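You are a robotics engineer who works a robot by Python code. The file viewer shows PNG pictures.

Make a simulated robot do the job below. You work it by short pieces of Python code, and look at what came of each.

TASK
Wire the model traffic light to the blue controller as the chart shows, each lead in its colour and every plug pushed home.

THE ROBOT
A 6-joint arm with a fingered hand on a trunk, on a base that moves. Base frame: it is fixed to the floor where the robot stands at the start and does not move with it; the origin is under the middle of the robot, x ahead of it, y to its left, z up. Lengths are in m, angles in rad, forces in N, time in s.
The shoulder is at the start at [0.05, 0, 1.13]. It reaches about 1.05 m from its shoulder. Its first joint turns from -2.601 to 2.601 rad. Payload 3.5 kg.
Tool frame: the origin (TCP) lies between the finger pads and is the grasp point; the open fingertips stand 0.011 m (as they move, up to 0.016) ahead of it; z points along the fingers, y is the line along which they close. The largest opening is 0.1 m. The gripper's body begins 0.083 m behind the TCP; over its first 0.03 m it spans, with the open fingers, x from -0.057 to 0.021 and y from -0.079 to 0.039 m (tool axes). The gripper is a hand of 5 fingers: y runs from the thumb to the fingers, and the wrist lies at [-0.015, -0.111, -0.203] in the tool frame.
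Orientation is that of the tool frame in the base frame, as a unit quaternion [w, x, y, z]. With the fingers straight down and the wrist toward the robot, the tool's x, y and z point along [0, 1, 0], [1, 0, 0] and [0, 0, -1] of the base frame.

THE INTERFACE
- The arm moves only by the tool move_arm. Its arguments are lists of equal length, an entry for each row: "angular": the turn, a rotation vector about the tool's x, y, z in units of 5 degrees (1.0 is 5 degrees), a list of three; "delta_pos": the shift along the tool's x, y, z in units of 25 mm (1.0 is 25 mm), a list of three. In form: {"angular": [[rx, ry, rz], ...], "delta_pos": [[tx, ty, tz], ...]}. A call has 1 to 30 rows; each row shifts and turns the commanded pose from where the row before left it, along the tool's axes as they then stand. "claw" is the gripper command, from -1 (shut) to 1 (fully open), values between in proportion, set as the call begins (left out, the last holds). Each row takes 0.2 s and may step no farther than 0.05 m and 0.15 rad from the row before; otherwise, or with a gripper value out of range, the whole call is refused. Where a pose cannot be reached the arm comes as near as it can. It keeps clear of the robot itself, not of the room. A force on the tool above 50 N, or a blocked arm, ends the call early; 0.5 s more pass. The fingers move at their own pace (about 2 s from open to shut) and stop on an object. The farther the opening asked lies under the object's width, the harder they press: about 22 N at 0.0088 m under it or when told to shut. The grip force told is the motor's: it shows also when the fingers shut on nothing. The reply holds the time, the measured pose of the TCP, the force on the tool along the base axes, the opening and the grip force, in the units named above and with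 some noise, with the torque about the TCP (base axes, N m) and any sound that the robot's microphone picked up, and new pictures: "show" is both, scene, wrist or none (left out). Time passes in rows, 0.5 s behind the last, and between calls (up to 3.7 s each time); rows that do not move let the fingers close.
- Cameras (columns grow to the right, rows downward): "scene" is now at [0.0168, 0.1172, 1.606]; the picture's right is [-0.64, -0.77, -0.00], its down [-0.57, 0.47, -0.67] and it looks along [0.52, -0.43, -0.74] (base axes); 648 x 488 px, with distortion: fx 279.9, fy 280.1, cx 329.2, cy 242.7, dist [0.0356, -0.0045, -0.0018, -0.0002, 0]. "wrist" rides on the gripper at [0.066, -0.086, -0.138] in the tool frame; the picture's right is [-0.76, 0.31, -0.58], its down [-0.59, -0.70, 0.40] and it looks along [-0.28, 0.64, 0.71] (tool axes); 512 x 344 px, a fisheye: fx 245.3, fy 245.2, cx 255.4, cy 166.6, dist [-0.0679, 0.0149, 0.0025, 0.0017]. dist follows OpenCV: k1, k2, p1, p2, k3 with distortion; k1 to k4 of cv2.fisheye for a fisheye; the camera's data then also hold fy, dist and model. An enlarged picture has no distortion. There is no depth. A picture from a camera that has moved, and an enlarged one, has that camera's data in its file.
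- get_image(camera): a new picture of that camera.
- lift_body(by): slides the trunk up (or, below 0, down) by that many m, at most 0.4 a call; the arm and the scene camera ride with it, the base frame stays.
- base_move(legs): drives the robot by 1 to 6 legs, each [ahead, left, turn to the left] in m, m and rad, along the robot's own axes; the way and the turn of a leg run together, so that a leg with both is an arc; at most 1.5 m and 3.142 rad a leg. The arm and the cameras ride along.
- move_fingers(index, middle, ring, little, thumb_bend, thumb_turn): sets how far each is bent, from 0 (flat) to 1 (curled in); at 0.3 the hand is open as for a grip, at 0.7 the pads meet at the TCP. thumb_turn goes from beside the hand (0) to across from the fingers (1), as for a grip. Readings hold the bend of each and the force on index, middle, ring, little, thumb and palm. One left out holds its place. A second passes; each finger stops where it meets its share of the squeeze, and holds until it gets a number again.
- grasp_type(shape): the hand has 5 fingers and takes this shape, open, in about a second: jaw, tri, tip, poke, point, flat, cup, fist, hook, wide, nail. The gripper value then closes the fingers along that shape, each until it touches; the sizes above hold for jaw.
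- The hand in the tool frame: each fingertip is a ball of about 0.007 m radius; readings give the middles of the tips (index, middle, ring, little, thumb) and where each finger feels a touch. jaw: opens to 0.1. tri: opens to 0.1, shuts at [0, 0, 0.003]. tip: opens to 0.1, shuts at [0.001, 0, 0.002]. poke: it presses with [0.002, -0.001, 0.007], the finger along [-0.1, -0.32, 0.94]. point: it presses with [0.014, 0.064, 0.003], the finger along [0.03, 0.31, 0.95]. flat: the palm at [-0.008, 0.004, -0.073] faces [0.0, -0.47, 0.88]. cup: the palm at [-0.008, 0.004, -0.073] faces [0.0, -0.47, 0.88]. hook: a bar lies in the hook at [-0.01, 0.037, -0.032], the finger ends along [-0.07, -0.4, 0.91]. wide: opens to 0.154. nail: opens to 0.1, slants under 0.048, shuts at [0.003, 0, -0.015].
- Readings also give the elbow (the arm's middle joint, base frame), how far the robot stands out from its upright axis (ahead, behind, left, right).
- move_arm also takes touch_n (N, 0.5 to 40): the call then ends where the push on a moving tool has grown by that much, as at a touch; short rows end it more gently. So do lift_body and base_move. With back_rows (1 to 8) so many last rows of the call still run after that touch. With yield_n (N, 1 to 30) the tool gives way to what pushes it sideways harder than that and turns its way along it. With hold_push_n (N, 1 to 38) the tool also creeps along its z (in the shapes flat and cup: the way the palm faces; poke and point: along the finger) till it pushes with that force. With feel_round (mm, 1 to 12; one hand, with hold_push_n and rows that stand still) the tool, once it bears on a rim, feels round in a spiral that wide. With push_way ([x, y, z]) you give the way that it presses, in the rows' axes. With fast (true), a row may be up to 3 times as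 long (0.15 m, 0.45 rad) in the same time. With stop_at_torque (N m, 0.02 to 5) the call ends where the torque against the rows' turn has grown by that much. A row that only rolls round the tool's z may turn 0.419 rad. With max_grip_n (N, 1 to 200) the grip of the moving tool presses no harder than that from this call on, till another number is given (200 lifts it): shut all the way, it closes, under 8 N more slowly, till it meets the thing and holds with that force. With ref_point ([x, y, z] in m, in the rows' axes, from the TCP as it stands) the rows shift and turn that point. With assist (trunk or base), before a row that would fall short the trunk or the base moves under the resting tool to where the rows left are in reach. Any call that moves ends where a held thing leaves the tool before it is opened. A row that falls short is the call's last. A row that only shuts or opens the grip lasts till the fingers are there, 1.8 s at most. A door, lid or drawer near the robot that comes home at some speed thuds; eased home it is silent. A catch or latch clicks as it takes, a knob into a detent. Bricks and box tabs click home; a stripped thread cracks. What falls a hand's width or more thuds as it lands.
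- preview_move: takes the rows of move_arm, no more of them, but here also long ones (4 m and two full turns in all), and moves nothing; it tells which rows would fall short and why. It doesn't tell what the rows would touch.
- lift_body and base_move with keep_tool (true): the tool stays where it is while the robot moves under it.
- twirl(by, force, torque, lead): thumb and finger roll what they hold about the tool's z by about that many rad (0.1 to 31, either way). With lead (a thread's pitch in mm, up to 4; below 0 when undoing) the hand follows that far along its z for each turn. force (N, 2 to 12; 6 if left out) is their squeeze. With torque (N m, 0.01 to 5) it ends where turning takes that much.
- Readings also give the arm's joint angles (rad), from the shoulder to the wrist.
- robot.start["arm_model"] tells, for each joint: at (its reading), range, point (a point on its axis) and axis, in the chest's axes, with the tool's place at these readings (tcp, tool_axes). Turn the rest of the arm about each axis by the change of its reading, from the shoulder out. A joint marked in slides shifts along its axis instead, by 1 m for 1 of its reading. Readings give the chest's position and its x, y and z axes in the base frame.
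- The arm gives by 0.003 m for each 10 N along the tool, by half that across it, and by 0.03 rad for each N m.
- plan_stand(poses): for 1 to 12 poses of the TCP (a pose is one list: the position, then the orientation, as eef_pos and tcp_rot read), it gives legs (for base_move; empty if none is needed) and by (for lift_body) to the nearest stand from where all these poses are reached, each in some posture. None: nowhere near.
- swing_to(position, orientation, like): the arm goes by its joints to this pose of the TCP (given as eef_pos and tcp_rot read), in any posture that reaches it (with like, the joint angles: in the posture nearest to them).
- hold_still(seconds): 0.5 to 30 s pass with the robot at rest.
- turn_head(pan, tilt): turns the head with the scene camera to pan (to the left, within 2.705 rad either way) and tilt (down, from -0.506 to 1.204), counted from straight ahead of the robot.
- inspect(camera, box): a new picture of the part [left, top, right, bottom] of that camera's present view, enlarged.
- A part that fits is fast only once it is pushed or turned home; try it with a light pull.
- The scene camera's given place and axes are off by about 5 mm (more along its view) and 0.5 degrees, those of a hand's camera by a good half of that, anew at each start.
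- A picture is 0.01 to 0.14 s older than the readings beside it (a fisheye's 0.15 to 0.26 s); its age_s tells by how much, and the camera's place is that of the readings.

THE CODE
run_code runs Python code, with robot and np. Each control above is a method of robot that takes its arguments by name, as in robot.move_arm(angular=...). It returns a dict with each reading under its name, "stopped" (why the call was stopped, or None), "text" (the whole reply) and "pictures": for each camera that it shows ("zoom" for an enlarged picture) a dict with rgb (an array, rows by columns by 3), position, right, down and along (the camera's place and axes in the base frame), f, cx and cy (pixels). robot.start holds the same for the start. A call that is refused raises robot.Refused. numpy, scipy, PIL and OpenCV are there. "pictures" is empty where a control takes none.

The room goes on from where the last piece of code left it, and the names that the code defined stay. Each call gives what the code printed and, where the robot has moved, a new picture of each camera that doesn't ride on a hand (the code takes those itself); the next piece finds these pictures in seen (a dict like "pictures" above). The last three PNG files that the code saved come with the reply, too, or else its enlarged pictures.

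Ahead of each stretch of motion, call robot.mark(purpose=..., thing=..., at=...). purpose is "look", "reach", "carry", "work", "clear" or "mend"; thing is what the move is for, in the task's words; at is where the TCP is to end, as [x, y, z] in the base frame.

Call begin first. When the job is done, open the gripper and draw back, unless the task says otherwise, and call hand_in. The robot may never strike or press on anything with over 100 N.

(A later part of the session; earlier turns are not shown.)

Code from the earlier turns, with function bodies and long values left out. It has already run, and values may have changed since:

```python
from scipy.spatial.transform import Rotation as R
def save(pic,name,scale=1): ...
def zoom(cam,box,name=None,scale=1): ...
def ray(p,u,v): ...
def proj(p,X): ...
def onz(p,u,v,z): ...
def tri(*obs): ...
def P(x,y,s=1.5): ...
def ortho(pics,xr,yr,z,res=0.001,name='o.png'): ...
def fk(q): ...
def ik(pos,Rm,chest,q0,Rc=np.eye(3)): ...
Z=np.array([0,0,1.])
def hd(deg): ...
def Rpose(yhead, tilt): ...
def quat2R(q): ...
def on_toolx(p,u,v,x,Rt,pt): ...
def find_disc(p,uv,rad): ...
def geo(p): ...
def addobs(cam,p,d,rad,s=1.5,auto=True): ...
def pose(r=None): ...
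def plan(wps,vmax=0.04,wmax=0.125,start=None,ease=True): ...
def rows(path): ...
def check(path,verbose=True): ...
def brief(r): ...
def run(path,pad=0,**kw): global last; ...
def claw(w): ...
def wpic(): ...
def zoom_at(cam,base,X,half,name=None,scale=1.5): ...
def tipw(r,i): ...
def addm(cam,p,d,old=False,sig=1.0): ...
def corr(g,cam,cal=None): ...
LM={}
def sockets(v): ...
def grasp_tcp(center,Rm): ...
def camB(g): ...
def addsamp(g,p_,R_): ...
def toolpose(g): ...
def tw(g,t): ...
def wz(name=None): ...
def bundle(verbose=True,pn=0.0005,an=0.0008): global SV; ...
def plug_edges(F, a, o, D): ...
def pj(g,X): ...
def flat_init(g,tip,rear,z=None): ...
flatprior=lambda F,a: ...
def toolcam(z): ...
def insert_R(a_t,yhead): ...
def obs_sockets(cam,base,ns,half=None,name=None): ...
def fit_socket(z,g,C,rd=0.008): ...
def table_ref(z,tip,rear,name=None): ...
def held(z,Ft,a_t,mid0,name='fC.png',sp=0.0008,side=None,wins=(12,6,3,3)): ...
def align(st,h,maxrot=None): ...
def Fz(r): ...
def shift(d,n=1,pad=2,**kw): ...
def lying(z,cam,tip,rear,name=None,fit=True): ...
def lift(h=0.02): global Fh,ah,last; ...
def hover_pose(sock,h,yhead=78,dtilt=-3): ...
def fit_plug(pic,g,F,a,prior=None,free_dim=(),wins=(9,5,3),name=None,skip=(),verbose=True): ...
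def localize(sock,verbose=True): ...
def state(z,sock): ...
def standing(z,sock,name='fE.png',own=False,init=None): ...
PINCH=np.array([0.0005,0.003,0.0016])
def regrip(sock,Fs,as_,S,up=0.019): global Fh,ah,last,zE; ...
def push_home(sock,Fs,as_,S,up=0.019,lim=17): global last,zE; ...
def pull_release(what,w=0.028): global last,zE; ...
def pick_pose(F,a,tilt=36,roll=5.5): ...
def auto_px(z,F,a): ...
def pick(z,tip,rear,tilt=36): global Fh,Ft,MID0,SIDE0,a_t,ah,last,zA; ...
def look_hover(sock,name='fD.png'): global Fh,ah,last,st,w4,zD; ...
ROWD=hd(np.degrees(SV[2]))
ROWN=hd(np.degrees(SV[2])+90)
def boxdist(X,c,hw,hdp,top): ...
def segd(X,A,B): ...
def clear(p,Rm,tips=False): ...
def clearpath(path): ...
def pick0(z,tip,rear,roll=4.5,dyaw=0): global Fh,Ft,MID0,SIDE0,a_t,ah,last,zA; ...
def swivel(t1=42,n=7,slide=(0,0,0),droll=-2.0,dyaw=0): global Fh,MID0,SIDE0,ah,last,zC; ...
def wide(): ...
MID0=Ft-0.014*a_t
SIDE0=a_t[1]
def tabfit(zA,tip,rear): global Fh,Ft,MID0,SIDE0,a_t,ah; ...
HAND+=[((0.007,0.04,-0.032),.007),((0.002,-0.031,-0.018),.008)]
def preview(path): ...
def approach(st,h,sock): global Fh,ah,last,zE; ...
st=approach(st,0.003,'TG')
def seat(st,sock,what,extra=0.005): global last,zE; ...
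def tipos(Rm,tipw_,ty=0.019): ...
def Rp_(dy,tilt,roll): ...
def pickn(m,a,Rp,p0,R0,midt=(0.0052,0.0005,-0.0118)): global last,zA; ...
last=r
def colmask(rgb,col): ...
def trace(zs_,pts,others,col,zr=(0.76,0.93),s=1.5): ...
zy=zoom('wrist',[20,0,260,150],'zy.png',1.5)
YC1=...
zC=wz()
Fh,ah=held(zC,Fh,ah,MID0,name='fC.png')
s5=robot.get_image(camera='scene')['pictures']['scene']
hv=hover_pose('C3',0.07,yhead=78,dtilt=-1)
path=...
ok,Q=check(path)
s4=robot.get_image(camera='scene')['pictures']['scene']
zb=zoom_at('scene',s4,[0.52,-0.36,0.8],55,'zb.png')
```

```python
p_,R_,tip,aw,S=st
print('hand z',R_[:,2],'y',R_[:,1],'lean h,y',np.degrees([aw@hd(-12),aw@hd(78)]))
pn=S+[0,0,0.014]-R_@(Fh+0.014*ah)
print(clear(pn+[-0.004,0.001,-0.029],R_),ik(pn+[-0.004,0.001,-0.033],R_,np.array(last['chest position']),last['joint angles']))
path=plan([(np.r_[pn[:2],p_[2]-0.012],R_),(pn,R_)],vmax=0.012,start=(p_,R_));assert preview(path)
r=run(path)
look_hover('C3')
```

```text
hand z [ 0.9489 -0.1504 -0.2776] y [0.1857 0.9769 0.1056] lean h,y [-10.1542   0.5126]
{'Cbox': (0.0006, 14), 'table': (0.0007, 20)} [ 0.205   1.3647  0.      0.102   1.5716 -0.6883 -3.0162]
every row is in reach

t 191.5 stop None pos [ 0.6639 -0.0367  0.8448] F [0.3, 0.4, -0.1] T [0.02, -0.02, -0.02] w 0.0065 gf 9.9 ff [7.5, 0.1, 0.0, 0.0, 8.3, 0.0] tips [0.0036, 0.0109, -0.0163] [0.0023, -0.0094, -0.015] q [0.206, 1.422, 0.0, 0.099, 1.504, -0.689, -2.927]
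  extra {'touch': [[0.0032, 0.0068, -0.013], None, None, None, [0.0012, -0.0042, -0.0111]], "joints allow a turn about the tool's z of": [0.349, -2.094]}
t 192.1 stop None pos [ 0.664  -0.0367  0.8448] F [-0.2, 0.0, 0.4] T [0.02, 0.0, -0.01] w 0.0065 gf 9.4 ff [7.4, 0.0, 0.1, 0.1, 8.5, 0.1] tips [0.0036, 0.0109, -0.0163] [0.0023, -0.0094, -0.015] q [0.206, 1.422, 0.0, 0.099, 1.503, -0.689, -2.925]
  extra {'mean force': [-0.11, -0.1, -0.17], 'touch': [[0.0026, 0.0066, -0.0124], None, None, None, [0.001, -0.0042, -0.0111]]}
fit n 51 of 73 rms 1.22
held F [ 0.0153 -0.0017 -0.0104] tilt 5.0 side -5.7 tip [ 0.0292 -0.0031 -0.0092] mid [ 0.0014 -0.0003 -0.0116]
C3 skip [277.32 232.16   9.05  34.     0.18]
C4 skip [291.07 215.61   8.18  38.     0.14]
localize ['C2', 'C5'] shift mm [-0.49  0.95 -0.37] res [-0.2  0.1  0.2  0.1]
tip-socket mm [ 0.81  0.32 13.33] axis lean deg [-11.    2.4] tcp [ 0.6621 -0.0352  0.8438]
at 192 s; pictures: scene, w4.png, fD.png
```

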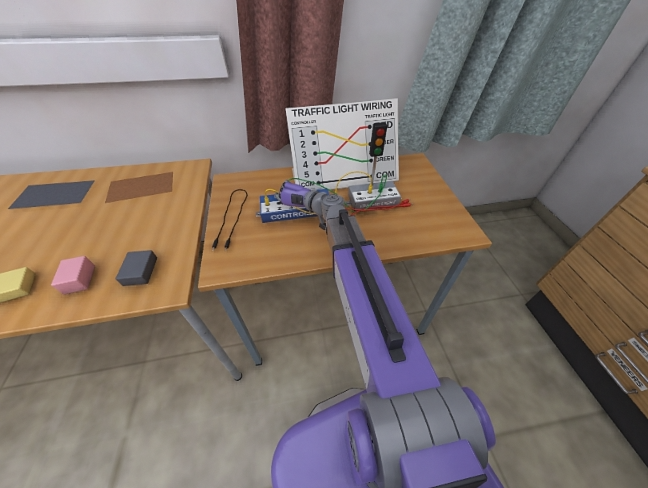

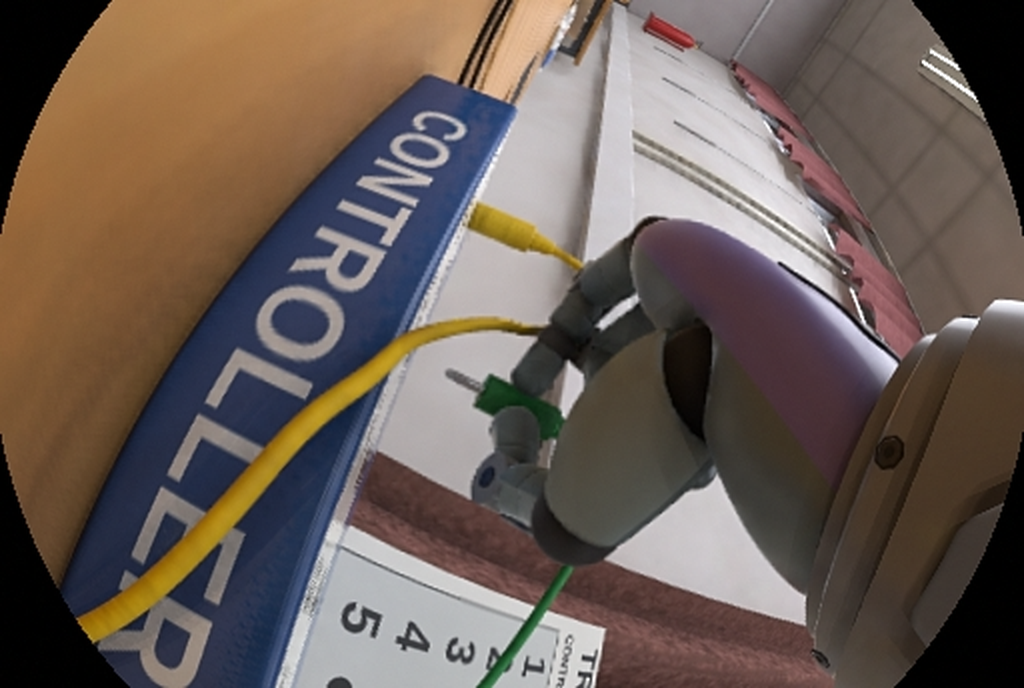

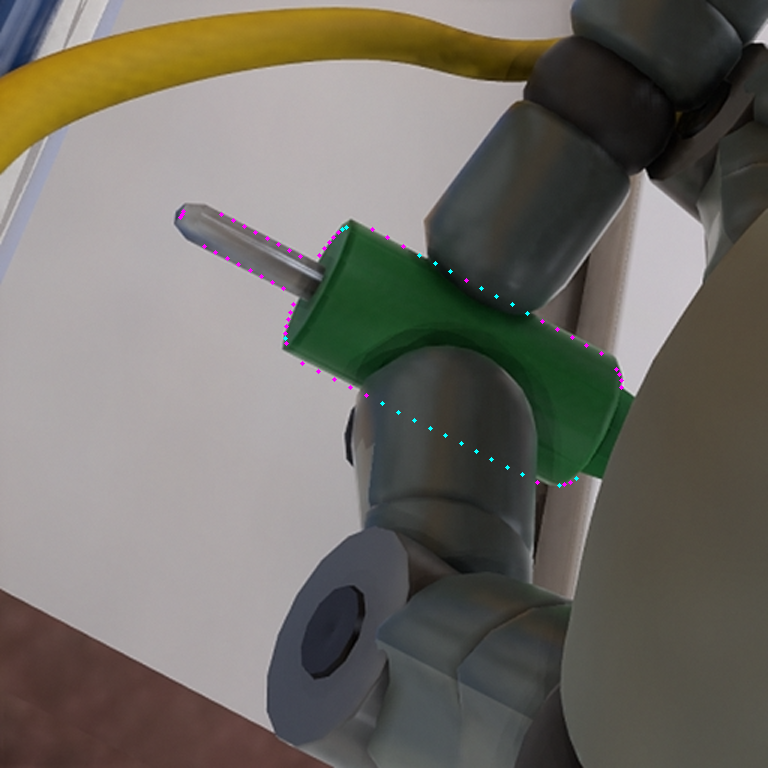

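```python
import inspect as _ins
names=[k for k,v in globals().items() if callable(v) and getattr(v,'__module__',None) in ('__main__',None,'builtins') and hasattr(v,'__code__')]
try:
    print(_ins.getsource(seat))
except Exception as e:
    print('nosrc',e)
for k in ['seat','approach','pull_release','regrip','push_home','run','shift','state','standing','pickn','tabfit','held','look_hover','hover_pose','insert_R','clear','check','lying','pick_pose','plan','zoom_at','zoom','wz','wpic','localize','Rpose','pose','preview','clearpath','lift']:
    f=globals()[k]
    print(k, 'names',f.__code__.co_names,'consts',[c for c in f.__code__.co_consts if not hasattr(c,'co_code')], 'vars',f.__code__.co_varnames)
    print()
sc=robot.get_image(camera='scene')['pictures']['scene']; save(sc,'s.png',1.5)
w=wpic(); save(w,'w.png',1.5)
```

```text
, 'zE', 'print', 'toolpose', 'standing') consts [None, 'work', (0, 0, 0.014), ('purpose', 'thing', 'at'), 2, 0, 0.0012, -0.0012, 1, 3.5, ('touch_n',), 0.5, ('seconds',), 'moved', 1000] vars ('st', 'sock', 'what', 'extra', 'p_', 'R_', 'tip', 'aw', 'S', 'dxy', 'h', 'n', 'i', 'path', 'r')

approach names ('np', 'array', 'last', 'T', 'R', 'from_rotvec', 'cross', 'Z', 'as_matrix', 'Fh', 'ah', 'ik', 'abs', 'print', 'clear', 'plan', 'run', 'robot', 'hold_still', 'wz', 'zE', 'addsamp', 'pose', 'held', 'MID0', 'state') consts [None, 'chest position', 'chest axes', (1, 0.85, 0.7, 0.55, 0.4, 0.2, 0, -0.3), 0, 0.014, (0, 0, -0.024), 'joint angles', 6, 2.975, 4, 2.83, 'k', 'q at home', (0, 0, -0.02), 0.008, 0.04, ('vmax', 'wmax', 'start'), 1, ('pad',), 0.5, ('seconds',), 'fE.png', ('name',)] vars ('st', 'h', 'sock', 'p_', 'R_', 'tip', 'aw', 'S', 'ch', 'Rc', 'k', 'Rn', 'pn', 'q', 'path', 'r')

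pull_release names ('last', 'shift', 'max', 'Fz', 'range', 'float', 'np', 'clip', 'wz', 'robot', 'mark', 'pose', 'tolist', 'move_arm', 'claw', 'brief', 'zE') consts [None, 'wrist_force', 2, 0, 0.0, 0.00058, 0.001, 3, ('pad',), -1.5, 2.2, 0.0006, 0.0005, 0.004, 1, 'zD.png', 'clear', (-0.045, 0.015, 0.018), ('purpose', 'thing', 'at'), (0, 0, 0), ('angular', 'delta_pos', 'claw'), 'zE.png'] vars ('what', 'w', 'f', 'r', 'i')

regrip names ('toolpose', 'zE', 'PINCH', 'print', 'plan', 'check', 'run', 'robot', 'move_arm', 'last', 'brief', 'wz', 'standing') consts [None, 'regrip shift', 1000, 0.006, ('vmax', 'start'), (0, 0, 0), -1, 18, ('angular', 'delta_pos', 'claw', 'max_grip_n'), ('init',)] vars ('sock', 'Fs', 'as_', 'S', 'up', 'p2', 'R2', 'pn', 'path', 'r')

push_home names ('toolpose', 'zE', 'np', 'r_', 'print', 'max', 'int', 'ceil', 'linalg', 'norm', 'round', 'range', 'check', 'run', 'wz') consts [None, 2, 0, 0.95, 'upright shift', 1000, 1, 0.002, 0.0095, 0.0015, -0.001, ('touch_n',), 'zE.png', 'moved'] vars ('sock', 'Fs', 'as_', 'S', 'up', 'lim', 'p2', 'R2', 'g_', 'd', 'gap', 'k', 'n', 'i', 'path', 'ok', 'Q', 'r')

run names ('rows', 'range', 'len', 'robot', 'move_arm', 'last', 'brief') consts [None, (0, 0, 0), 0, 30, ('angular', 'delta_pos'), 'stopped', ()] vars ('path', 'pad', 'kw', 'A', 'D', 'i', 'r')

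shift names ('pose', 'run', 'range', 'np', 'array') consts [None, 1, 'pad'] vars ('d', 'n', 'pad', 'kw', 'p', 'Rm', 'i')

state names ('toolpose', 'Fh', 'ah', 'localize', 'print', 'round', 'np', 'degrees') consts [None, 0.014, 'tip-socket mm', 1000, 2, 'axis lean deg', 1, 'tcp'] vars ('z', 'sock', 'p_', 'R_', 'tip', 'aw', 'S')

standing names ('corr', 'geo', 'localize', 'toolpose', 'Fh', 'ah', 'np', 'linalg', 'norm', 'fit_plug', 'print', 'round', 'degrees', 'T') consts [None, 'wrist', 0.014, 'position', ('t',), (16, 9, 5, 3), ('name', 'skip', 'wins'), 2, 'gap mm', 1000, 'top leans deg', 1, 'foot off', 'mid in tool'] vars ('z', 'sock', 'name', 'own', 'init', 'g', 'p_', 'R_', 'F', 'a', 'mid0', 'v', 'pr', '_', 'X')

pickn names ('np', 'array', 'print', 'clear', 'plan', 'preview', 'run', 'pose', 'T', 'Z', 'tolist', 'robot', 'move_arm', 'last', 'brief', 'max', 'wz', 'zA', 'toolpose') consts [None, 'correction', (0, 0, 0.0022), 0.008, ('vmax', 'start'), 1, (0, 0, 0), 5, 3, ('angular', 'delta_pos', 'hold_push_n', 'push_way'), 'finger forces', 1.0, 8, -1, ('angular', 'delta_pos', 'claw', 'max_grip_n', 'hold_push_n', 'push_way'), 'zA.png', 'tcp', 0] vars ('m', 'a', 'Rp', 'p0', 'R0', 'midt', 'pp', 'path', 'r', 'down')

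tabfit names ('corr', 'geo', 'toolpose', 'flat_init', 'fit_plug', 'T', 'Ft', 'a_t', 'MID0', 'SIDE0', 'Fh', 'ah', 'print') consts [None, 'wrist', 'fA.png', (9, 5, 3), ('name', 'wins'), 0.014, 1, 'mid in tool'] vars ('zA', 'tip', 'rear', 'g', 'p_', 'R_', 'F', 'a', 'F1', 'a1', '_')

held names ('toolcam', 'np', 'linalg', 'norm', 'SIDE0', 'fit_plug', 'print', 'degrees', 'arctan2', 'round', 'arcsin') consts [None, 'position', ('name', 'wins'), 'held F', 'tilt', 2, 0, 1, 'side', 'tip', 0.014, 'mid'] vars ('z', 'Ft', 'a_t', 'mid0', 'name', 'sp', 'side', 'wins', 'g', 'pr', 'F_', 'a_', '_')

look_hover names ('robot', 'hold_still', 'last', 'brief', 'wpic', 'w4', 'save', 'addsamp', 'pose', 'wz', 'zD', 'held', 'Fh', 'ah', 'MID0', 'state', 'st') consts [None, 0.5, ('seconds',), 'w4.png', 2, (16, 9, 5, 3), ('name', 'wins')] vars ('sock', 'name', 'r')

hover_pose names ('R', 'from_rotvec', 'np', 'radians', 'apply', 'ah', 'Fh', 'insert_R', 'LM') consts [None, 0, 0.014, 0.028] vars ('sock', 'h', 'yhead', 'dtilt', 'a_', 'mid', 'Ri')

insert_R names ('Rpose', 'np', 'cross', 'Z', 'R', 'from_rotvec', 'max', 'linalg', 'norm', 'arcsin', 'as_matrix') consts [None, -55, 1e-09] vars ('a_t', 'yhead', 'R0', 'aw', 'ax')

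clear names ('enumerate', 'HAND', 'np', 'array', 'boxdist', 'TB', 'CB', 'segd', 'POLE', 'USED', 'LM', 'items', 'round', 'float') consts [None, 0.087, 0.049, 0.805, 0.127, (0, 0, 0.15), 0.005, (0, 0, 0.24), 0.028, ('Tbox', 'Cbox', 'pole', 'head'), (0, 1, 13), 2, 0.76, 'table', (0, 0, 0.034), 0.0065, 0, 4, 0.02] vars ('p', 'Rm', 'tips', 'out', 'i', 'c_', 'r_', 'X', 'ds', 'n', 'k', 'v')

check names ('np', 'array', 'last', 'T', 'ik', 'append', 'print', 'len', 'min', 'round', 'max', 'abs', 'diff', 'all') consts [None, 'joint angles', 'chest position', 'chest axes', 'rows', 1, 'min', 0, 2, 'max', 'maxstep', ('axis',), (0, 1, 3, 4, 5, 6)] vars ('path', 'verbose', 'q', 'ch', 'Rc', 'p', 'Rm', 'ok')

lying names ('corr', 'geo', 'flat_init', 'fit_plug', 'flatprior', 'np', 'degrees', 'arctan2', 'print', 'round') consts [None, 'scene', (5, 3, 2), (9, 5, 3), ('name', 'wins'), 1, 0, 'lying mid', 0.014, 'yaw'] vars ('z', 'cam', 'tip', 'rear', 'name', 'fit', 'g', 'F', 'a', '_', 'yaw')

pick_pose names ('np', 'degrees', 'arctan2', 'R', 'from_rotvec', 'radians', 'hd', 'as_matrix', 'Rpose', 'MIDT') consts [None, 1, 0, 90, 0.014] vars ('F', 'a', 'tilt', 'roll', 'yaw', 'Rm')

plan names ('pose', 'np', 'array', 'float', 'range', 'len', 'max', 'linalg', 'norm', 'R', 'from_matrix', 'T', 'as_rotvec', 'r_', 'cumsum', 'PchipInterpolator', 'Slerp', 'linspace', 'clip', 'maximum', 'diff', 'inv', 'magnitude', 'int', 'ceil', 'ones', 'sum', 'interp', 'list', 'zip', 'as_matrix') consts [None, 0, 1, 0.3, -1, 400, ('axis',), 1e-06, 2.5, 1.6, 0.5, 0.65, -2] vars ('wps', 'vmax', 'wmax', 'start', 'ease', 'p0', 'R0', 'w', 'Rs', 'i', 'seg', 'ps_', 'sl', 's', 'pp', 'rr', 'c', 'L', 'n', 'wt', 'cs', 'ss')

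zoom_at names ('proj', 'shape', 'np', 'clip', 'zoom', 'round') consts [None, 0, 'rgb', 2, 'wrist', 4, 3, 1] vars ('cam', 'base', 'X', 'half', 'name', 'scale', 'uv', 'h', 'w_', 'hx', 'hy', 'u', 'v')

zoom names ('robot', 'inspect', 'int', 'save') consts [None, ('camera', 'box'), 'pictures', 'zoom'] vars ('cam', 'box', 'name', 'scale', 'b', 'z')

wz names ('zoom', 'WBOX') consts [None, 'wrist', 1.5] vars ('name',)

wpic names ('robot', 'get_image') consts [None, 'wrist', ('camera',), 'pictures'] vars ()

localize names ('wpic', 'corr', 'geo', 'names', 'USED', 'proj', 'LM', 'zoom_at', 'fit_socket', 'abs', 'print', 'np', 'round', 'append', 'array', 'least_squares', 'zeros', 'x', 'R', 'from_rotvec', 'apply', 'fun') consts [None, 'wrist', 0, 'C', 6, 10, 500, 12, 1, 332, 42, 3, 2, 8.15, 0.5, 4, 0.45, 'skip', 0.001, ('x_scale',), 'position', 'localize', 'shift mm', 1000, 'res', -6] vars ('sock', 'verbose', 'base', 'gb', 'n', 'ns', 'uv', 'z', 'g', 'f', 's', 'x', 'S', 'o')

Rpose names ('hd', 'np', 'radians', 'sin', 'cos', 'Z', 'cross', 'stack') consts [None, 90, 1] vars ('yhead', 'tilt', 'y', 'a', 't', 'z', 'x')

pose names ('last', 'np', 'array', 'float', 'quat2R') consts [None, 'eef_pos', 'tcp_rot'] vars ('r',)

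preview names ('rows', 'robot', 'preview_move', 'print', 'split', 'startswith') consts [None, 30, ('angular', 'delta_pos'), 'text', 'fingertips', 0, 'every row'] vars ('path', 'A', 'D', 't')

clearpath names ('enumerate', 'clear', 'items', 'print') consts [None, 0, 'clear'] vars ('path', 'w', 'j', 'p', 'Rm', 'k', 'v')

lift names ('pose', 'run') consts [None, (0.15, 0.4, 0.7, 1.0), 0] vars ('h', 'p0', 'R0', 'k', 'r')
at 192 s; pictures: s.png, w.png
```

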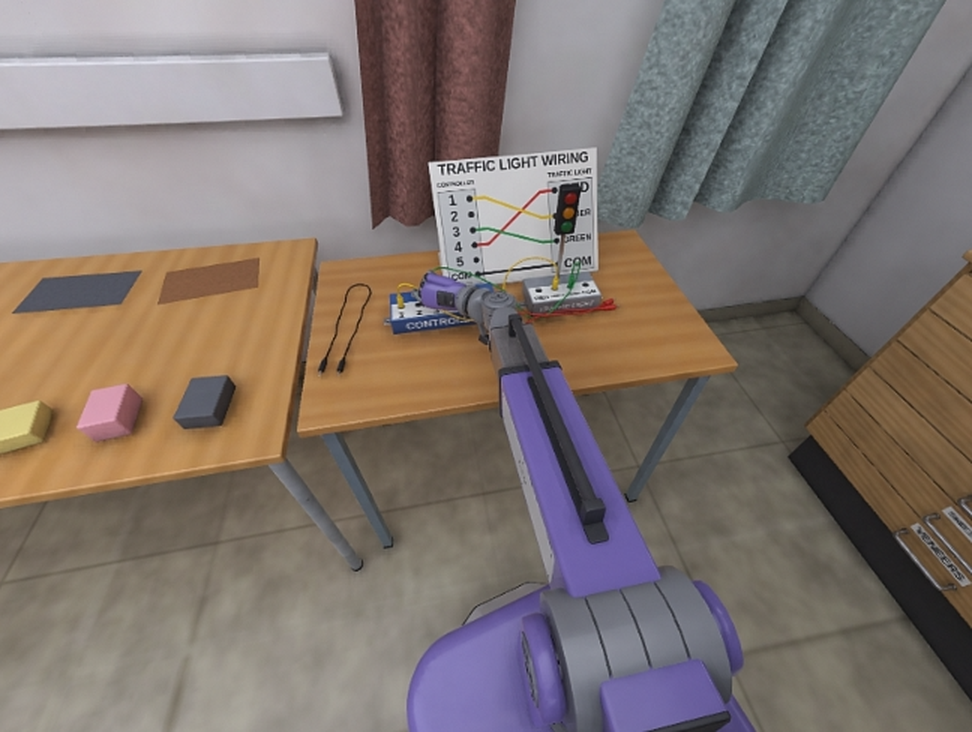

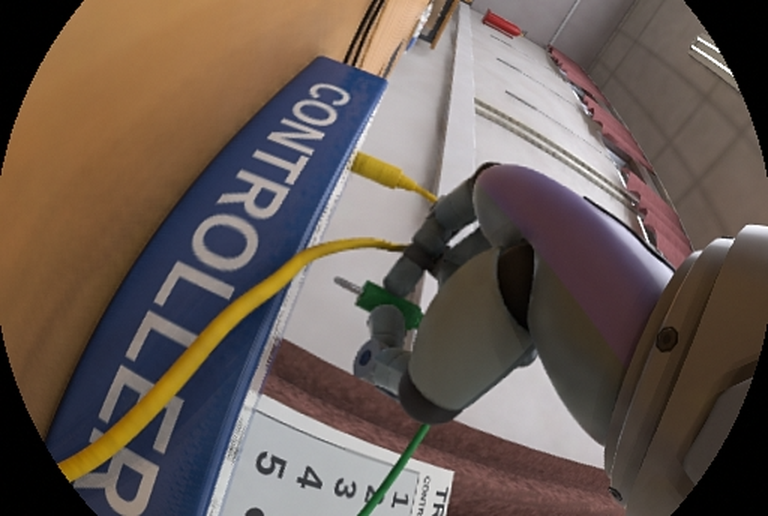

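```python
p_,R_,tip,aw,S=st
print(pose()); print(Fh,ah,MID0,SIDE0,PINCH)
PINCH=np.array([0.0035,-0.001,-0.0145])
pin_w=p_+R_@PINCH; Fw=p_+R_@Fh
print('pinch',pin_w,'front',Fw,'pinch along axis',(Fw-pin_w)@aw,'off axis',(pin_w-Fw)-((pin_w-Fw)@aw)*aw)
ch=np.array(last['chest position']); Rc=np.array(last['chest axes']).T
print(last['joint angles'])
print(ik(p_,R_,ch,np.array(last['joint angles']),Rc))
up=(Fw-pin_w)@aw
for dphi in (0,4,8,12):
  for dro in (0,3,6):
    for dy in (0,-8):
        Rn=R.from_rotvec(Z*np.radians(dy)).as_matrix()@R_@R.from_rotvec([0,-np.radians(dphi),0]).as_matrix()
        Rn=R.from_rotvec(hd(79+dy-90)*np.radians(-dro)).as_matrix()@Rn
        pn=S+Z*up-Rn@PINCH
        q=ik(pn,Rn,ch,np.array(last['joint angles']),Rc)
        print(dphi,dro,dy,'zdir',Rn[:,2].round(2),'ydir',Rn[:,1].round(2),np.round(q[0],2),clear(pn,Rn))
```

```text
(array([ 0.664 , -0.0367,  0.8448]), array([[-0.2548,  0.1863,  0.9489],
       [ 0.1526,  0.9767, -0.1508],
       [-0.9549,  0.1064, -0.2773]]))
[ 0.0153 -0.0017 -0.0104] [ 0.9912 -0.1     0.0865] [ 0.0013  0.0014 -0.0138] -0.16231194121374412 [0.0005 0.003  0.0016]
pinch [ 0.6473 -0.0334  0.8444] front [ 0.648  -0.0329  0.8319] pinch along axis 0.01212530134238895 off axis [-0.003  -0.0001  0.0006]
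[0.206, 1.422, 0.0, 0.099, 1.503, -0.689, -2.925]
[ 0.2036  1.4211  0.      0.0997  1.5035 -0.6883 -2.9248]
0 0 0 zdir [ 0.95 -0.15 -0.28] ydir [0.19 0.98 0.11] 0.2 {'Cbox': (0.0011, 14), 'table': (0.0014, 20)}
0 0 -8 zdir [ 0.92 -0.28 -0.28] ydir [0.32 0.94 0.11] 0.16 {'Cbox': (0.0011, 14), 'C1': (0.018, 2), 'table': (0.0014, 20)}
0 3 0 zdir [ 0.95 -0.17 -0.28] ydir [0.19 0.98 0.06] 0.2 {'Cbox': (0.0033, 14), 'table': (0.0061, 20)}
0 3 -8 zdir [ 0.91 -0.3  -0.28] ydir [0.32 0.95 0.06] 0.15 {'Cbox': (0.0033, 14), 'C1': (0.0177, 2), 'table': (0.0061, 20)}
0 6 0 zdir [ 0.94 -0.18 -0.28] ydir [0.19 0.98 0.  ] 0.19 {'Cbox': (0.0046, 0), 'table': (0.0109, 20)}
0 6 -8 zdir [ 0.91 -0.31 -0.28] ydir [0.32 0.95 0.  ] 0.15 {'Cbox': (0.0046, 0), 'C1': (0.0175, 2), 'table': (0.0109, 20)}
4 0 0 zdir [ 0.96 -0.16 -0.21] ydir [0.19 0.98 0.11] 0.2 {'Cbox': (0.0007, 14), 'table': (-0.0085, 20)}
4 0 -8 zdir [ 0.93 -0.29 -0.21] ydir [0.32 0.94 0.11] 0.15 {'Cbox': (0.0007, 14), 'C1': (0.0179, 2), 'table': (-0.0085, 20)}
4 3 0 zdir [ 0.96 -0.17 -0.21] ydir [0.19 0.98 0.06] 0.2 {'Cbox': (0.0028, 14), 'table': (-0.0039, 20)}
4 3 -8 zdir [ 0.93 -0.3  -0.21] ydir [0.32 0.95 0.06] 0.15 {'Cbox': (0.0028, 14), 'C1': (0.0177, 2), 'table': (-0.0039, 20)}
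4 6 0 zdir [ 0.96 -0.18 -0.21] ydir [0.19 0.98 0.  ] 0.19 {'Cbox': (0.004, 2), 'table': (0.0009, 20)}
4 6 -8 zdir [ 0.92 -0.31 -0.21] ydir [0.32 0.95 0.  ] 0.14 {'Cbox': (0.004, 2), 'C1': (0.0176, 2), 'table': (0.0009, 20)}
8 0 0 zdir [ 0.97 -0.17 -0.14] ydir [0.19 0.98 0.11] 0.2 {'Cbox': (0.0002, 14), 'table': (-0.0183, 20)}
8 0 -8 zdir [ 0.94 -0.3  -0.14] ydir [0.32 0.94 0.11] 0.15 {'Cbox': (0.0002, 14), 'C1': (0.0177, 2), 'table': (-0.0183, 20)}
8 3 0 zdir [ 0.97 -0.18 -0.15] ydir [0.19 0.98 0.06] 0.2 {'Cbox': (0.0023, 14), 'table': (-0.0137, 20)}
8 3 -8 zdir [ 0.94 -0.31 -0.15] ydir [0.32 0.95 0.06] 0.15 {'Cbox': (0.0023, 14), 'C1': (0.0176, 2), 'table': (-0.0137, 20)}
8 6 0 zdir [ 0.97 -0.19 -0.15] ydir [0.19 0.98 0.  ] 0.19 {'Cbox': (0.0022, 2), 'table': (-0.0089, 20)}
8 6 -8 zdir [ 0.94 -0.32 -0.15] ydir [0.32 0.95 0.  ] 0.14 {'Cbox': (0.0022, 2), 'C1': (0.0176, 2), 'table': (-0.0089, 20)}
12 0 0 zdir [ 0.98 -0.18 -0.08] ydir [0.19 0.98 0.11] 0.2 {'Cbox': (-0.0013, 15), 'table': (-0.0279, 20)}
12 0 -8 zdir [ 0.95 -0.31 -0.08] ydir [0.32 0.94 0.11] 0.15 {'Cbox': (-0.0008, 15), 'C1': (0.0175, 2), 'table': (-0.0279, 20)}
12 3 0 zdir [ 0.98 -0.18 -0.08] ydir [0.19 0.98 0.06] 0.19 {'Cbox': (0.0016, 15), 'table': (-0.0233, 20)}
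12 3 -8 zdir [ 0.95 -0.32 -0.08] ydir [0.32 0.95 0.06] 0.14 {'Cbox': (0.0018, 14), 'C1': (0.0174, 2), 'table': (-0.0233, 20)}
12 6 0 zdir [ 0.98 -0.19 -0.08] ydir [0.19 0.98 0.  ] 0.19 {'Cbox': (0.0005, 2), 'table': (-0.0186, 20)}
12 6 -8 zdir [ 0.94 -0.32 -0.08] ydir [0.32 0.95 0.  ] 0.14 {'Cbox': (0.0005, 2), 'C1': (0.0175, 2), 'table': (-0.0186, 20)}
at 192 s; pictures: none, as the robot has not moved
```

```python
z1=zoom_at('scene',sc,LM['C3']+Z*0.02,40,'z1.png')
z2=wz('z2.png')
```

```text
at 192 s; pictures: z1.png, z2.png
```

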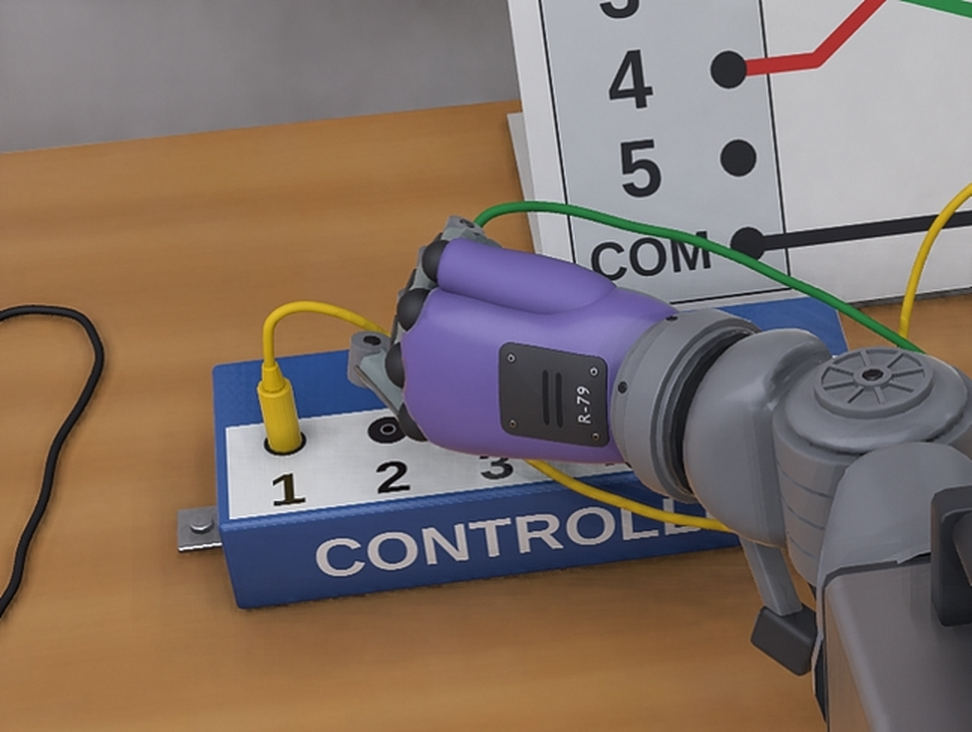

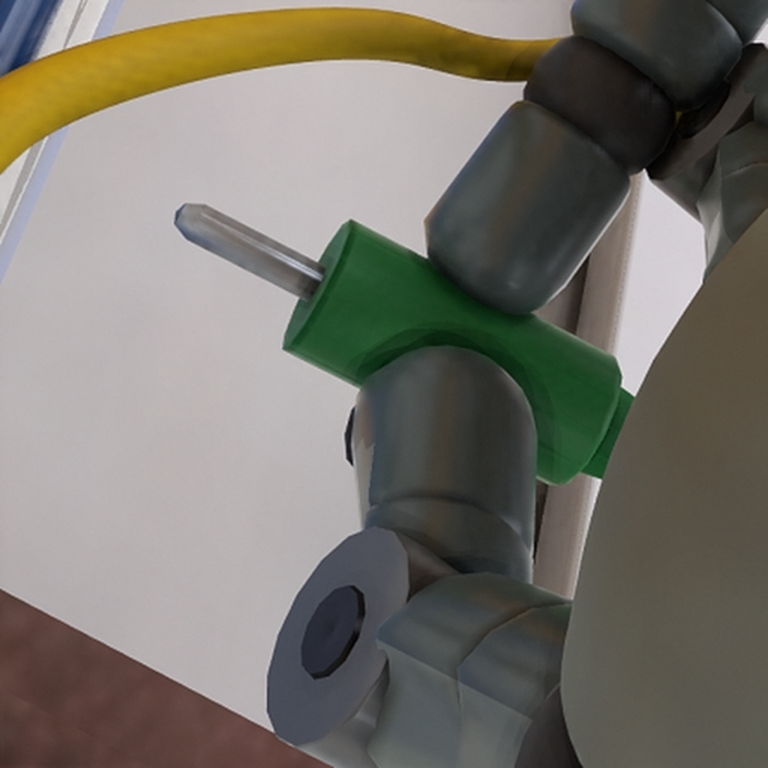

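```python
for dphi in (0,5,9):
  for dro in (0,3,6):
    for dy in (0,-8):
        Rn=R.from_rotvec(Z*np.radians(dy)).as_matrix()@R_@R.from_rotvec([0,np.radians(dphi),0]).as_matrix()
        Rn=R.from_rotvec(hd(79+dy-90)*np.radians(-dro)).as_matrix()@Rn
        pn=S+Z*up-Rn@PINCH
        q=ik(pn,Rn,ch,np.array(last['joint angles']),Rc)
        print(dphi,dro,dy,'zdir',Rn[:,2].round(2),'ydir',Rn[:,1].round(2),np.round(q,2),clear(pn,Rn))
print(len(HAND)); 
for i,h in enumerate(HAND): print(i,h)
print(last['text'])
```

```text
0 0 0 zdir [ 0.95 -0.15 -0.28] ydir [0.19 0.98 0.11] [ 0.2   1.37  0.    0.1   1.56 -0.69 -3.  ] {'Cbox': (0.0011, 14), 'table': (0.0014, 20)}
0 0 -8 zdir [ 0.92 -0.28 -0.28] ydir [0.32 0.94 0.11] [ 0.16  1.37  0.    0.09  1.61 -0.5  -3.01] {'Cbox': (0.0011, 14), 'C1': (0.018, 2), 'table': (0.0014, 20)}
0 3 0 zdir [ 0.95 -0.17 -0.28] ydir [0.19 0.98 0.06] [ 0.2   1.38  0.    0.1   1.5  -0.67 -2.98] {'Cbox': (0.0033, 14), 'table': (0.0061, 20)}
0 3 -8 zdir [ 0.91 -0.3  -0.28] ydir [0.32 0.95 0.06] [ 0.15  1.38  0.    0.09  1.52 -0.49 -2.97] {'Cbox': (0.0033, 14), 'C1': (0.0177, 2), 'table': (0.0061, 20)}
0 6 0 zdir [ 0.94 -0.18 -0.28] ydir [0.19 0.98 0.  ] [ 0.19  1.39  0.    0.1   1.43 -0.66 -2.96] {'Cbox': (0.0046, 0), 'table': (0.0109, 20)}
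0 6 -8 zdir [ 0.91 -0.31 -0.28] ydir [0.32 0.95 0.  ] [ 0.15  1.39  0.    0.09  1.43 -0.48 -2.92] {'Cbox': (0.0046, 0), 'C1': (0.0175, 2), 'table': (0.0109, 20)}
5 0 0 zdir [ 0.92 -0.14 -0.36] ydir [0.19 0.98 0.11] [ 0.21  1.4   0.    0.11  1.42 -0.71 -2.82] {'Cbox': (0.0017, 14), 'table': (0.0141, 20)}
5 0 -8 zdir [ 0.89 -0.26 -0.36] ydir [0.32 0.94 0.11] [ 0.16  1.4   0.    0.09  1.42 -0.53 -2.78] {'Cbox': (0.0017, 14), 'C1': (0.018, 2), 'table': (0.0141, 20)}
5 3 0 zdir [ 0.92 -0.16 -0.36] ydir [0.19 0.98 0.06] [ 0.2   1.41  0.    0.1   1.36 -0.69 -2.8 ] {'Cbox': (0.0039, 14), 'table': (0.0188, 20)}
5 3 -8 zdir [ 0.89 -0.28 -0.36] ydir [0.32 0.95 0.06] [ 0.16  1.41  0.    0.09  1.33 -0.52 -2.74] {'Cbox': (0.0039, 14), 'C1': (0.0176, 2), 'table': (0.0188, 20)}
5 6 0 zdir [ 0.91 -0.17 -0.36] ydir [0.19 0.98 0.  ] [ 0.19  1.42  0.    0.1   1.29 -0.68 -2.78] {'Cbox': (0.0046, 0)}
5 6 -8 zdir [ 0.88 -0.3  -0.36] ydir [0.32 0.95 0.  ] [ 0.15  1.42  0.    0.09  1.24 -0.51 -2.69] {'Cbox': (0.0046, 0), 'C1': (0.0174, 2)}
9 0 0 zdir [ 0.9  -0.12 -0.43] ydir [0.19 0.98 0.11] [ 0.21  1.42  0.    0.11  1.32 -0.73 -2.69] {'Cbox': (0.0021, 14)}
9 0 -8 zdir [ 0.87 -0.25 -0.43] ydir [0.32 0.94 0.11] [ 0.17  1.42  0.    0.1   1.29 -0.56 -2.62] {'Cbox': (0.0021, 14), 'C1': (0.018, 2)}
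9 3 0 zdir [ 0.89 -0.15 -0.43] ydir [0.19 0.98 0.06] [ 0.2   1.43  0.    0.11  1.25 -0.72 -2.67] {'Cbox': (0.0043, 13)}
9 3 -8 zdir [ 0.86 -0.27 -0.43] ydir [0.32 0.95 0.06] [ 0.16  1.43  0.    0.1   1.2  -0.55 -2.58] {'Cbox': (0.0043, 13), 'C1': (0.0175, 2)}
9 6 0 zdir [ 0.89 -0.17 -0.43] ydir [0.19 0.98 0.  ] [ 0.19  1.44  0.    0.11  1.19 -0.71 -2.65] {'Cbox': (0.0046, 0)}
9 6 -8 zdir [ 0.86 -0.29 -0.43] ydir [0.32 0.95 0.  ] [ 0.15  1.44  0.    0.1   1.11 -0.55 -2.53] {'Cbox': (0.0046, 0), 'C1': (0.0172, 2)}
23
0 ((0.004, 0.019, -0.0145), 0.007)
1 ((0.006, 0.031, -0.025), 0.007)
2 ((0.008, 0.049, -0.039), 0.009)
3 ((0.012, 0.029, -0.076), 0.011)
4 ((-0.0095, 0.031, -0.031), 0.009)
5 ((-0.027, 0.029, -0.034), 0.009)
6 ((-0.043, 0.025, -0.044), 0.009)
7 ((-0.009, 0.029, -0.078), 0.011)
8 ((-0.028, 0.029, -0.078), 0.011)
9 ((-0.047, 0.027, -0.08), 0.011)
10 ((-0.009, 0.005, -0.031), 0.008)
11 ((-0.025, 0.0, -0.035), 0.008)
12 ((-0.037, 0.0, -0.043), 0.008)
13 ((0.002, -0.02, -0.0145), 0.008)
14 ((0.002, -0.042, -0.022), 0.01)
15 ((0.002, -0.055, -0.055), 0.012)
16 ((0, -0.04, -0.08), 0.022)
17 ((-0.02, 0.0, -0.11), 0.035)
18 ((-0.015, -0.05, -0.125), 0.04)
19 ((-0.015, -0.111, -0.203), 0.055)
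20 ((0.069, -0.093, -0.146), 0.02)
21 ((0.007, 0.04, -0.032), 0.007)
22 ((0.002, -0.031, -0.018), 0.008)
t: 192.1
eef_pos: [0.664, -0.0367, 0.8448]
tcp_rot: [0.601, 0.107, 0.792, -0.014]
wrist_force: [-0.2, 0.0, 0.4]
mean force: [-0.11, -0.1, -0.17]
ft_torque: [0.02, 0.0, -0.01]
gripper_width: 0.0065
gripper_force: 9.4
shape: nail
bend: [0.76, 1.0, 1.0, 1.0, 0.48, 1.0]
finger forces: [7.4, 0.0, 0.1, 0.1, 8.5, 0.1]
fingertips: [[0.0036, 0.0109, -0.0163], [-0.0075, -0.0149, -0.0487], [-0.0228, -0.0191, -0.0552], [-0.0312, -0.0177, -0.062], [0.0023, -0.0094, -0.015]]
touch: [[0.0026, 0.0066, -0.0124], -, -, -, [0.001, -0.0042, -0.0111]]
joint angles: [0.206, 1.422, 0.0, 0.099, 1.503, -0.689, -2.925]
elbow: [0.3538, -0.0992, 0.9211]
trunk travel left (down, up): [-0.485, 0.225]
robot x, y, heading: [-0.1578, 0.0013, 0.003]
stands out: [0.818, 0.331, 0.31, 0.31]
chest position: [-0.159, -0.0003, 0.9898]
chest axes: [[1.0, 0.0001, -0.0008], [-0.0001, 1.0, -0.0004], [0.0008, 0.0004, 1.0]]
head pan, tilt: [-0.4, 0.85]
at 192 s; pictures: none, as the robot has not moved
```

```python
robot.mark(purpose='work',thing='green lead plug into controller socket 3',at=(S+Z*up-R_@PINCH).tolist())
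dxy=S-tip; dxy[2]=0
h=tip[2]-S[2]
path=[(p_,R_)]
for k,dz in ((0.4,0.003),(0.8,0.006),(1,0.009),(1,0.011)):
    path.append((p_+dxy*k-Z*dz,R_))
dz=0.011
while dz<h+0.004:
    dz+=0.0012; path.append((p_+dxy-Z*dz,R_))
r=run(path,touch_n=3.5)
last=robot.hold_still(seconds=0.5); brief(last)
zE=wz('zE.png')
p2,R2=toolpose(zE); print('moved',(p2-p_)*1000)
Fh,ah=held(zE,Fh,ah,MID0,name='fE.png')[:2]
tip2=p2+R2@(Fh+0.014*ah); print('tip-S',(tip2-S)*1000, R2@ah)
```

```text
t 194.3 stop stopped in row 9: the force on the tool changed by as much as was asked; the commanded pose now lies on the row's line, as far along as the tool got pos [ 0.6621 -0.0369  0.831 ] F [-1.4, 1.1, 1.3] T [0.0, 0.05, -0.01] w 0.0059 gf 14.5 ff [11.6, 0.1, 0.0, 0.0, 12.2, 0.0] tips [0.0043, 0.0101, -0.0163] [0.0023, -0.0094, -0.015] q [0.206, 1.4, 0.0, 0.103, 1.529, -0.689, -2.958]
  extra {'touch': [[0.0018, 0.0071, -0.0126], None, None, None, [0.0014, -0.0047, -0.0098]], "joints allow a turn about the tool's z of": [0.175, -2.094], 'stopped in row 9': "the force on the tool changed by as much as was asked; the commanded pose now lies on the row's line, as far along as the tool got"}
t 194.8 stop None pos [ 0.6621 -0.0369  0.831 ] F [-0.9, -0.5, 1.4] T [0.03, 0.05, 0.03] w 0.0059 gf 15.6 ff [11.7, 0.0, 0.0, 0.1, 12.1, 0.0] tips [0.0043, 0.0101, -0.0163] [0.0023, -0.0094, -0.015] q [0.206, 1.4, 0.0, 0.103, 1.529, -0.689, -2.96]
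  extra {'mean force': [-0.9, 0.36, 2.02], 'touch': [[0.0017, 0.0073, -0.0124], None, None, None, [0.0006, -0.0036, -0.0102]]}
moved [  1.3059  -1.2695 -12.6169]
fit n 46 of 73 rms 1.33
held F [ 0.0149 -0.0018 -0.0106] tilt 3.6 side -6.5 tip [ 0.0288 -0.0034 -0.0097] mid [ 0.0011 -0.0003 -0.0115]
tip-S [ 1.6613 -1.2916  1.1502] [-0.216   0.0317 -0.9759]
at 195 s; pictures: scene, zE.png, fE.png
```

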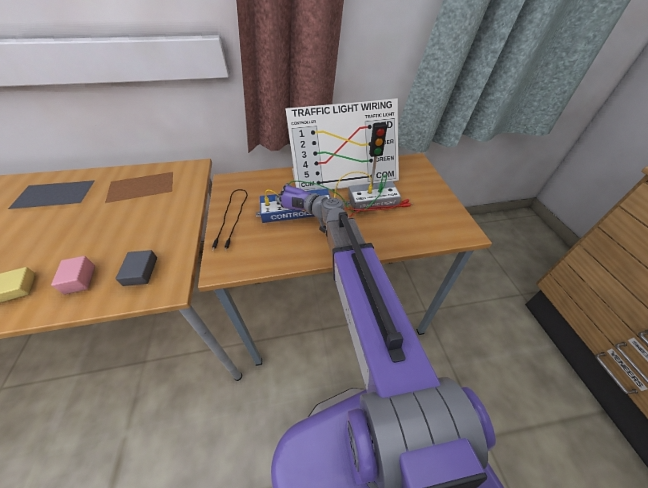

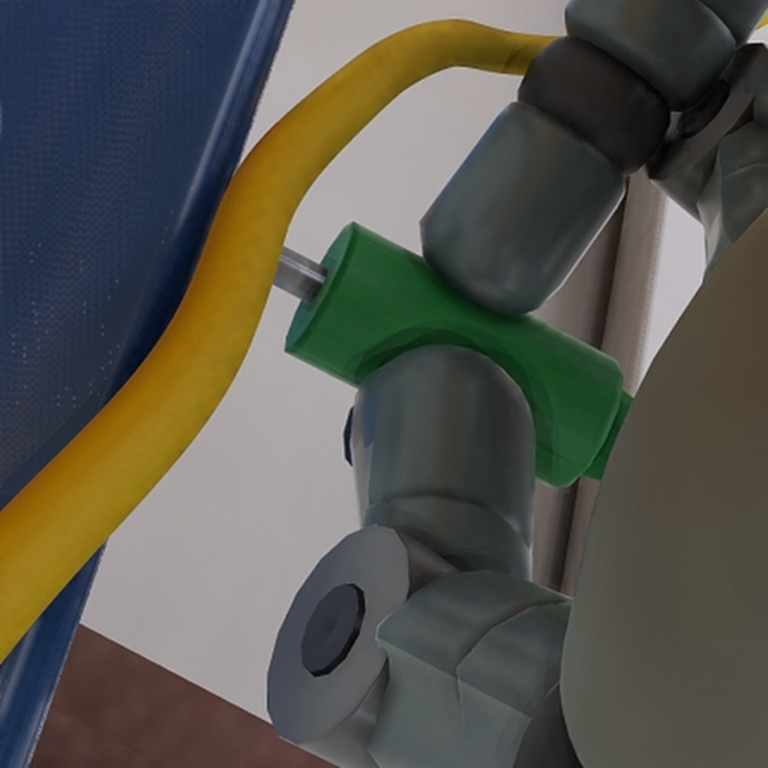

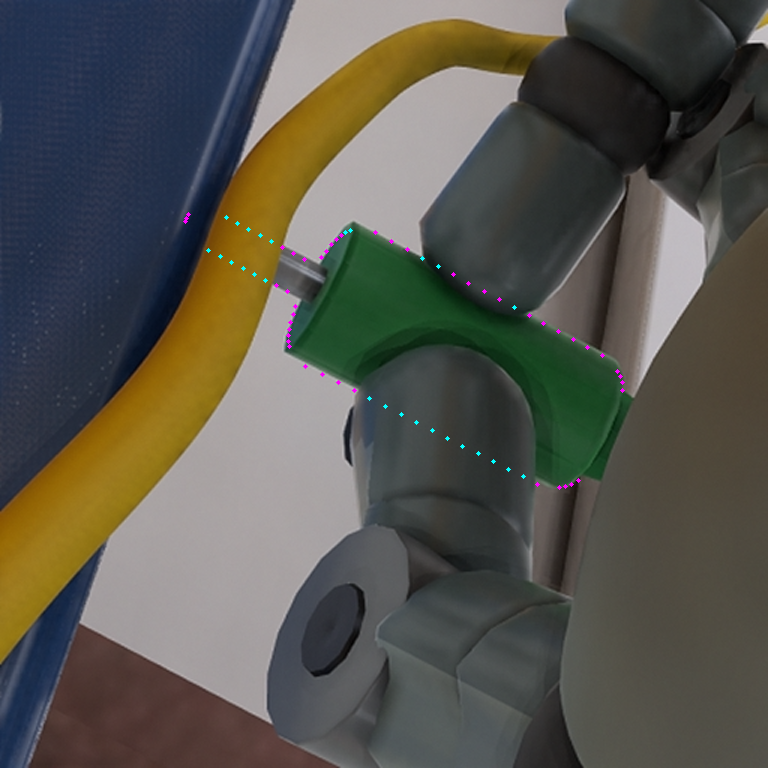

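```python
p0,R0=pose()
d=np.array([-0.0013,0.0011,0])
path=[(p0,R0),(p0+d*0.5+Z*0.0004,R0),(p0+d+Z*0.0003,R0)]
for i in range(1,6): path.append((p0+d-Z*0.001*i,R0))
r=run(path,touch_n=2.8)
last=robot.hold_still(seconds=0.5); brief(last)
zE=wz('zE.png')
p3,R3=toolpose(zE); print('moved',(p3-p2)*1000, (pose()[0]-p0)*1000)
Fh,ah=held(zE,Fh,ah,MID0,name='fE.png')[:2]
tip2=p3+R3@(Fh+0.014*ah); print('tip-S',(tip2-S)*1000, R3@ah)
```

```text
t 196.4 stop stopped in row 5: the force on the tool changed by as much as was asked; the commanded pose now lies on the row's line, as far along as the tool got pos [ 0.6615 -0.0349  0.8291] F [-0.4, 0.5, 0.4] T [0.01, -0.02, 0.01] w 0.0052 gf 16.8 ff [14.5, 0.0, 0.1, 0.1, 15.1, 0.0] tips [0.0036, 0.0111, -0.0153] [0.0013, -0.0084, -0.0146] q [0.204, 1.398, 0.0, 0.101, 1.532, -0.688, -2.964]
  extra {'touch': [[0.0013, 0.0083, -0.0096], None, None, None, [-0.0007, -0.0042, -0.0085]], "joints allow a turn about the tool's z of": [0.175, -2.094], 'stopped in row 5': "the force on the tool changed by as much as was asked; the commanded pose now lies on the row's line, as far along as the tool got"}
t 196.9 stop None pos [ 0.6615 -0.0348  0.8294] F [0.5, -0.3, -0.7] T [0.01, 0.01, -0.01] w 0.0052 gf 16.3 ff [14.4, 0.0, 0.0, 0.0, 14.9, 0.0] tips [0.0036, 0.0111, -0.0153] [0.0013, -0.0084, -0.0146] q [0.204, 1.398, 0.0, 0.101, 1.532, -0.688, -2.964]
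  extra {'mean force': [-0.04, -0.07, 0.08], 'touch': [[0.001, 0.0085, -0.01], None, None, None, [-0.0006, -0.0043, -0.0075]]}
moved [-2.727   1.0304 -1.0096] [-0.6  2.1 -1.6]
fit n 45 of 73 rms 1.53
held F [ 0.0136 -0.0021 -0.0114] tilt 2.6 side -5.8 tip [ 0.0275 -0.0035 -0.0107] mid [-0.0003 -0.0007 -0.012 ]
tip-S [-1.6911 -0.4187  1.6314] [-0.2299  0.0461 -0.9721]
at 197 s; pictures: scene, zE.png, fE.png
```

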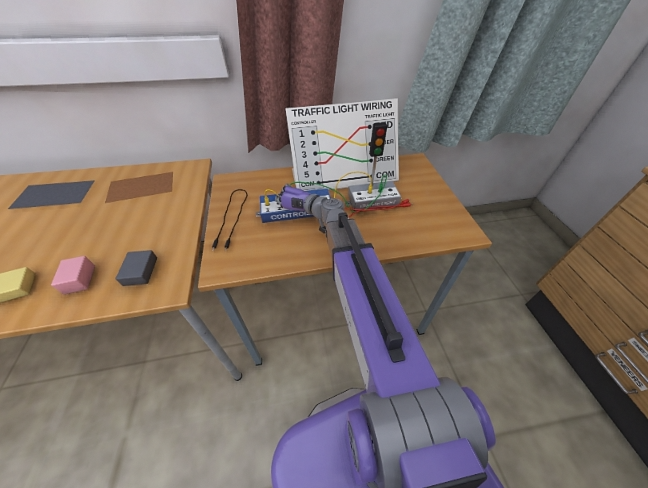

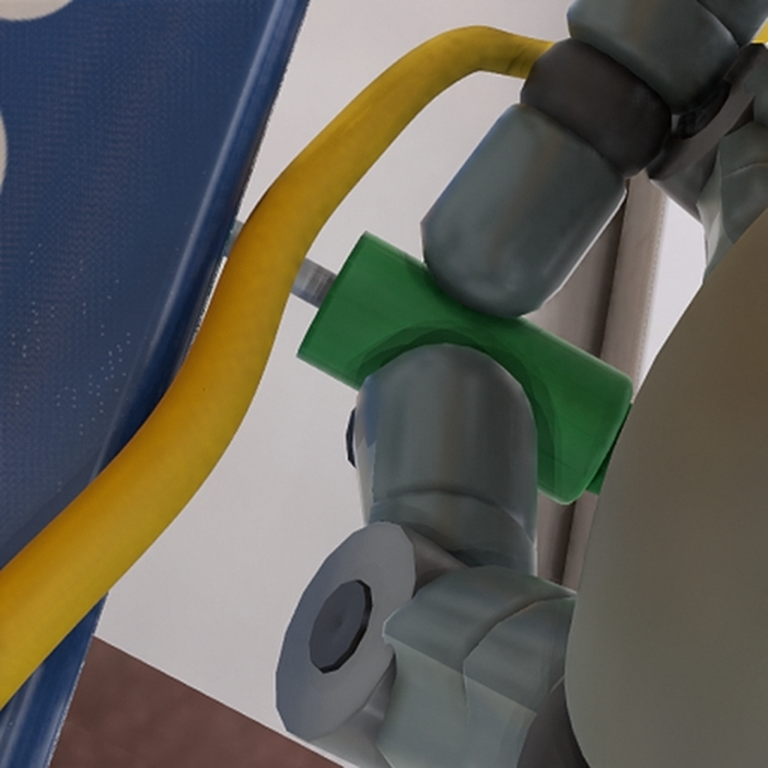

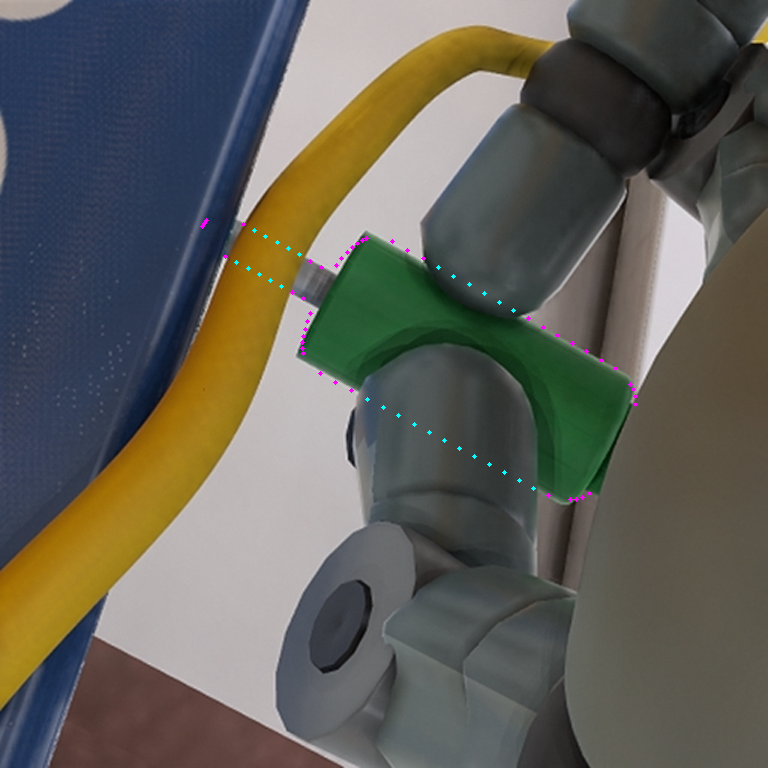

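```python
for t in (12,20,28):
    a0=np.array([np.cos(np.radians(t)),-0.1,np.sin(np.radians(t))]); a0/=np.linalg.norm(a0)
    m0=np.array([0.0,-0.0005,-0.0115])
    F_,a_=held(zE,m0+0.014*a0,a0,m0,name='fE%d.png'%t,sp=0.002)[:2]
    tip2=p3+R3@(F_+0.014*a_); print('tip-S',(tip2-S)*1000, R3@a_)
w=wpic(); save(w,'w.png',1.5)
sc=seen['scene']
z1=zoom_at('scene',sc,LM['C3']+Z*0.02,40,'z1.png')
```

```text
fit n 46 of 73 rms 1.52
held F [ 0.0125  0.0001 -0.0081] tilt 4.9 side -4.6 tip [ 0.0264 -0.0011 -0.0069] mid [-0.0014  0.0012 -0.0093]
tip-S [2.7091 1.2322 1.9454] [-0.1893  0.0619 -0.98  ]
fit n 40 of 73 rms 1.4
held F [ 0.013  -0.0022 -0.0097] tilt 4.4 side -7.8 tip [ 0.0268 -0.0041 -0.0086] mid [-0.0009 -0.0003 -0.0108]
tip-S [ 0.3706 -1.4301  1.6848] [-0.2055  0.0075 -0.9786]
fit n 38 of 73 rms 1.22
held F [ 0.0133 -0.0027 -0.0107] tilt 3.6 side -8.0 tip [ 0.0271 -0.0047 -0.0098] mid [-0.0006 -0.0008 -0.0115]
tip-S [-0.8912 -1.7408  1.6593] [-0.2193  0.0067 -0.9756]
at 197 s; pictures: fE28.png, w.png, z1.png
```

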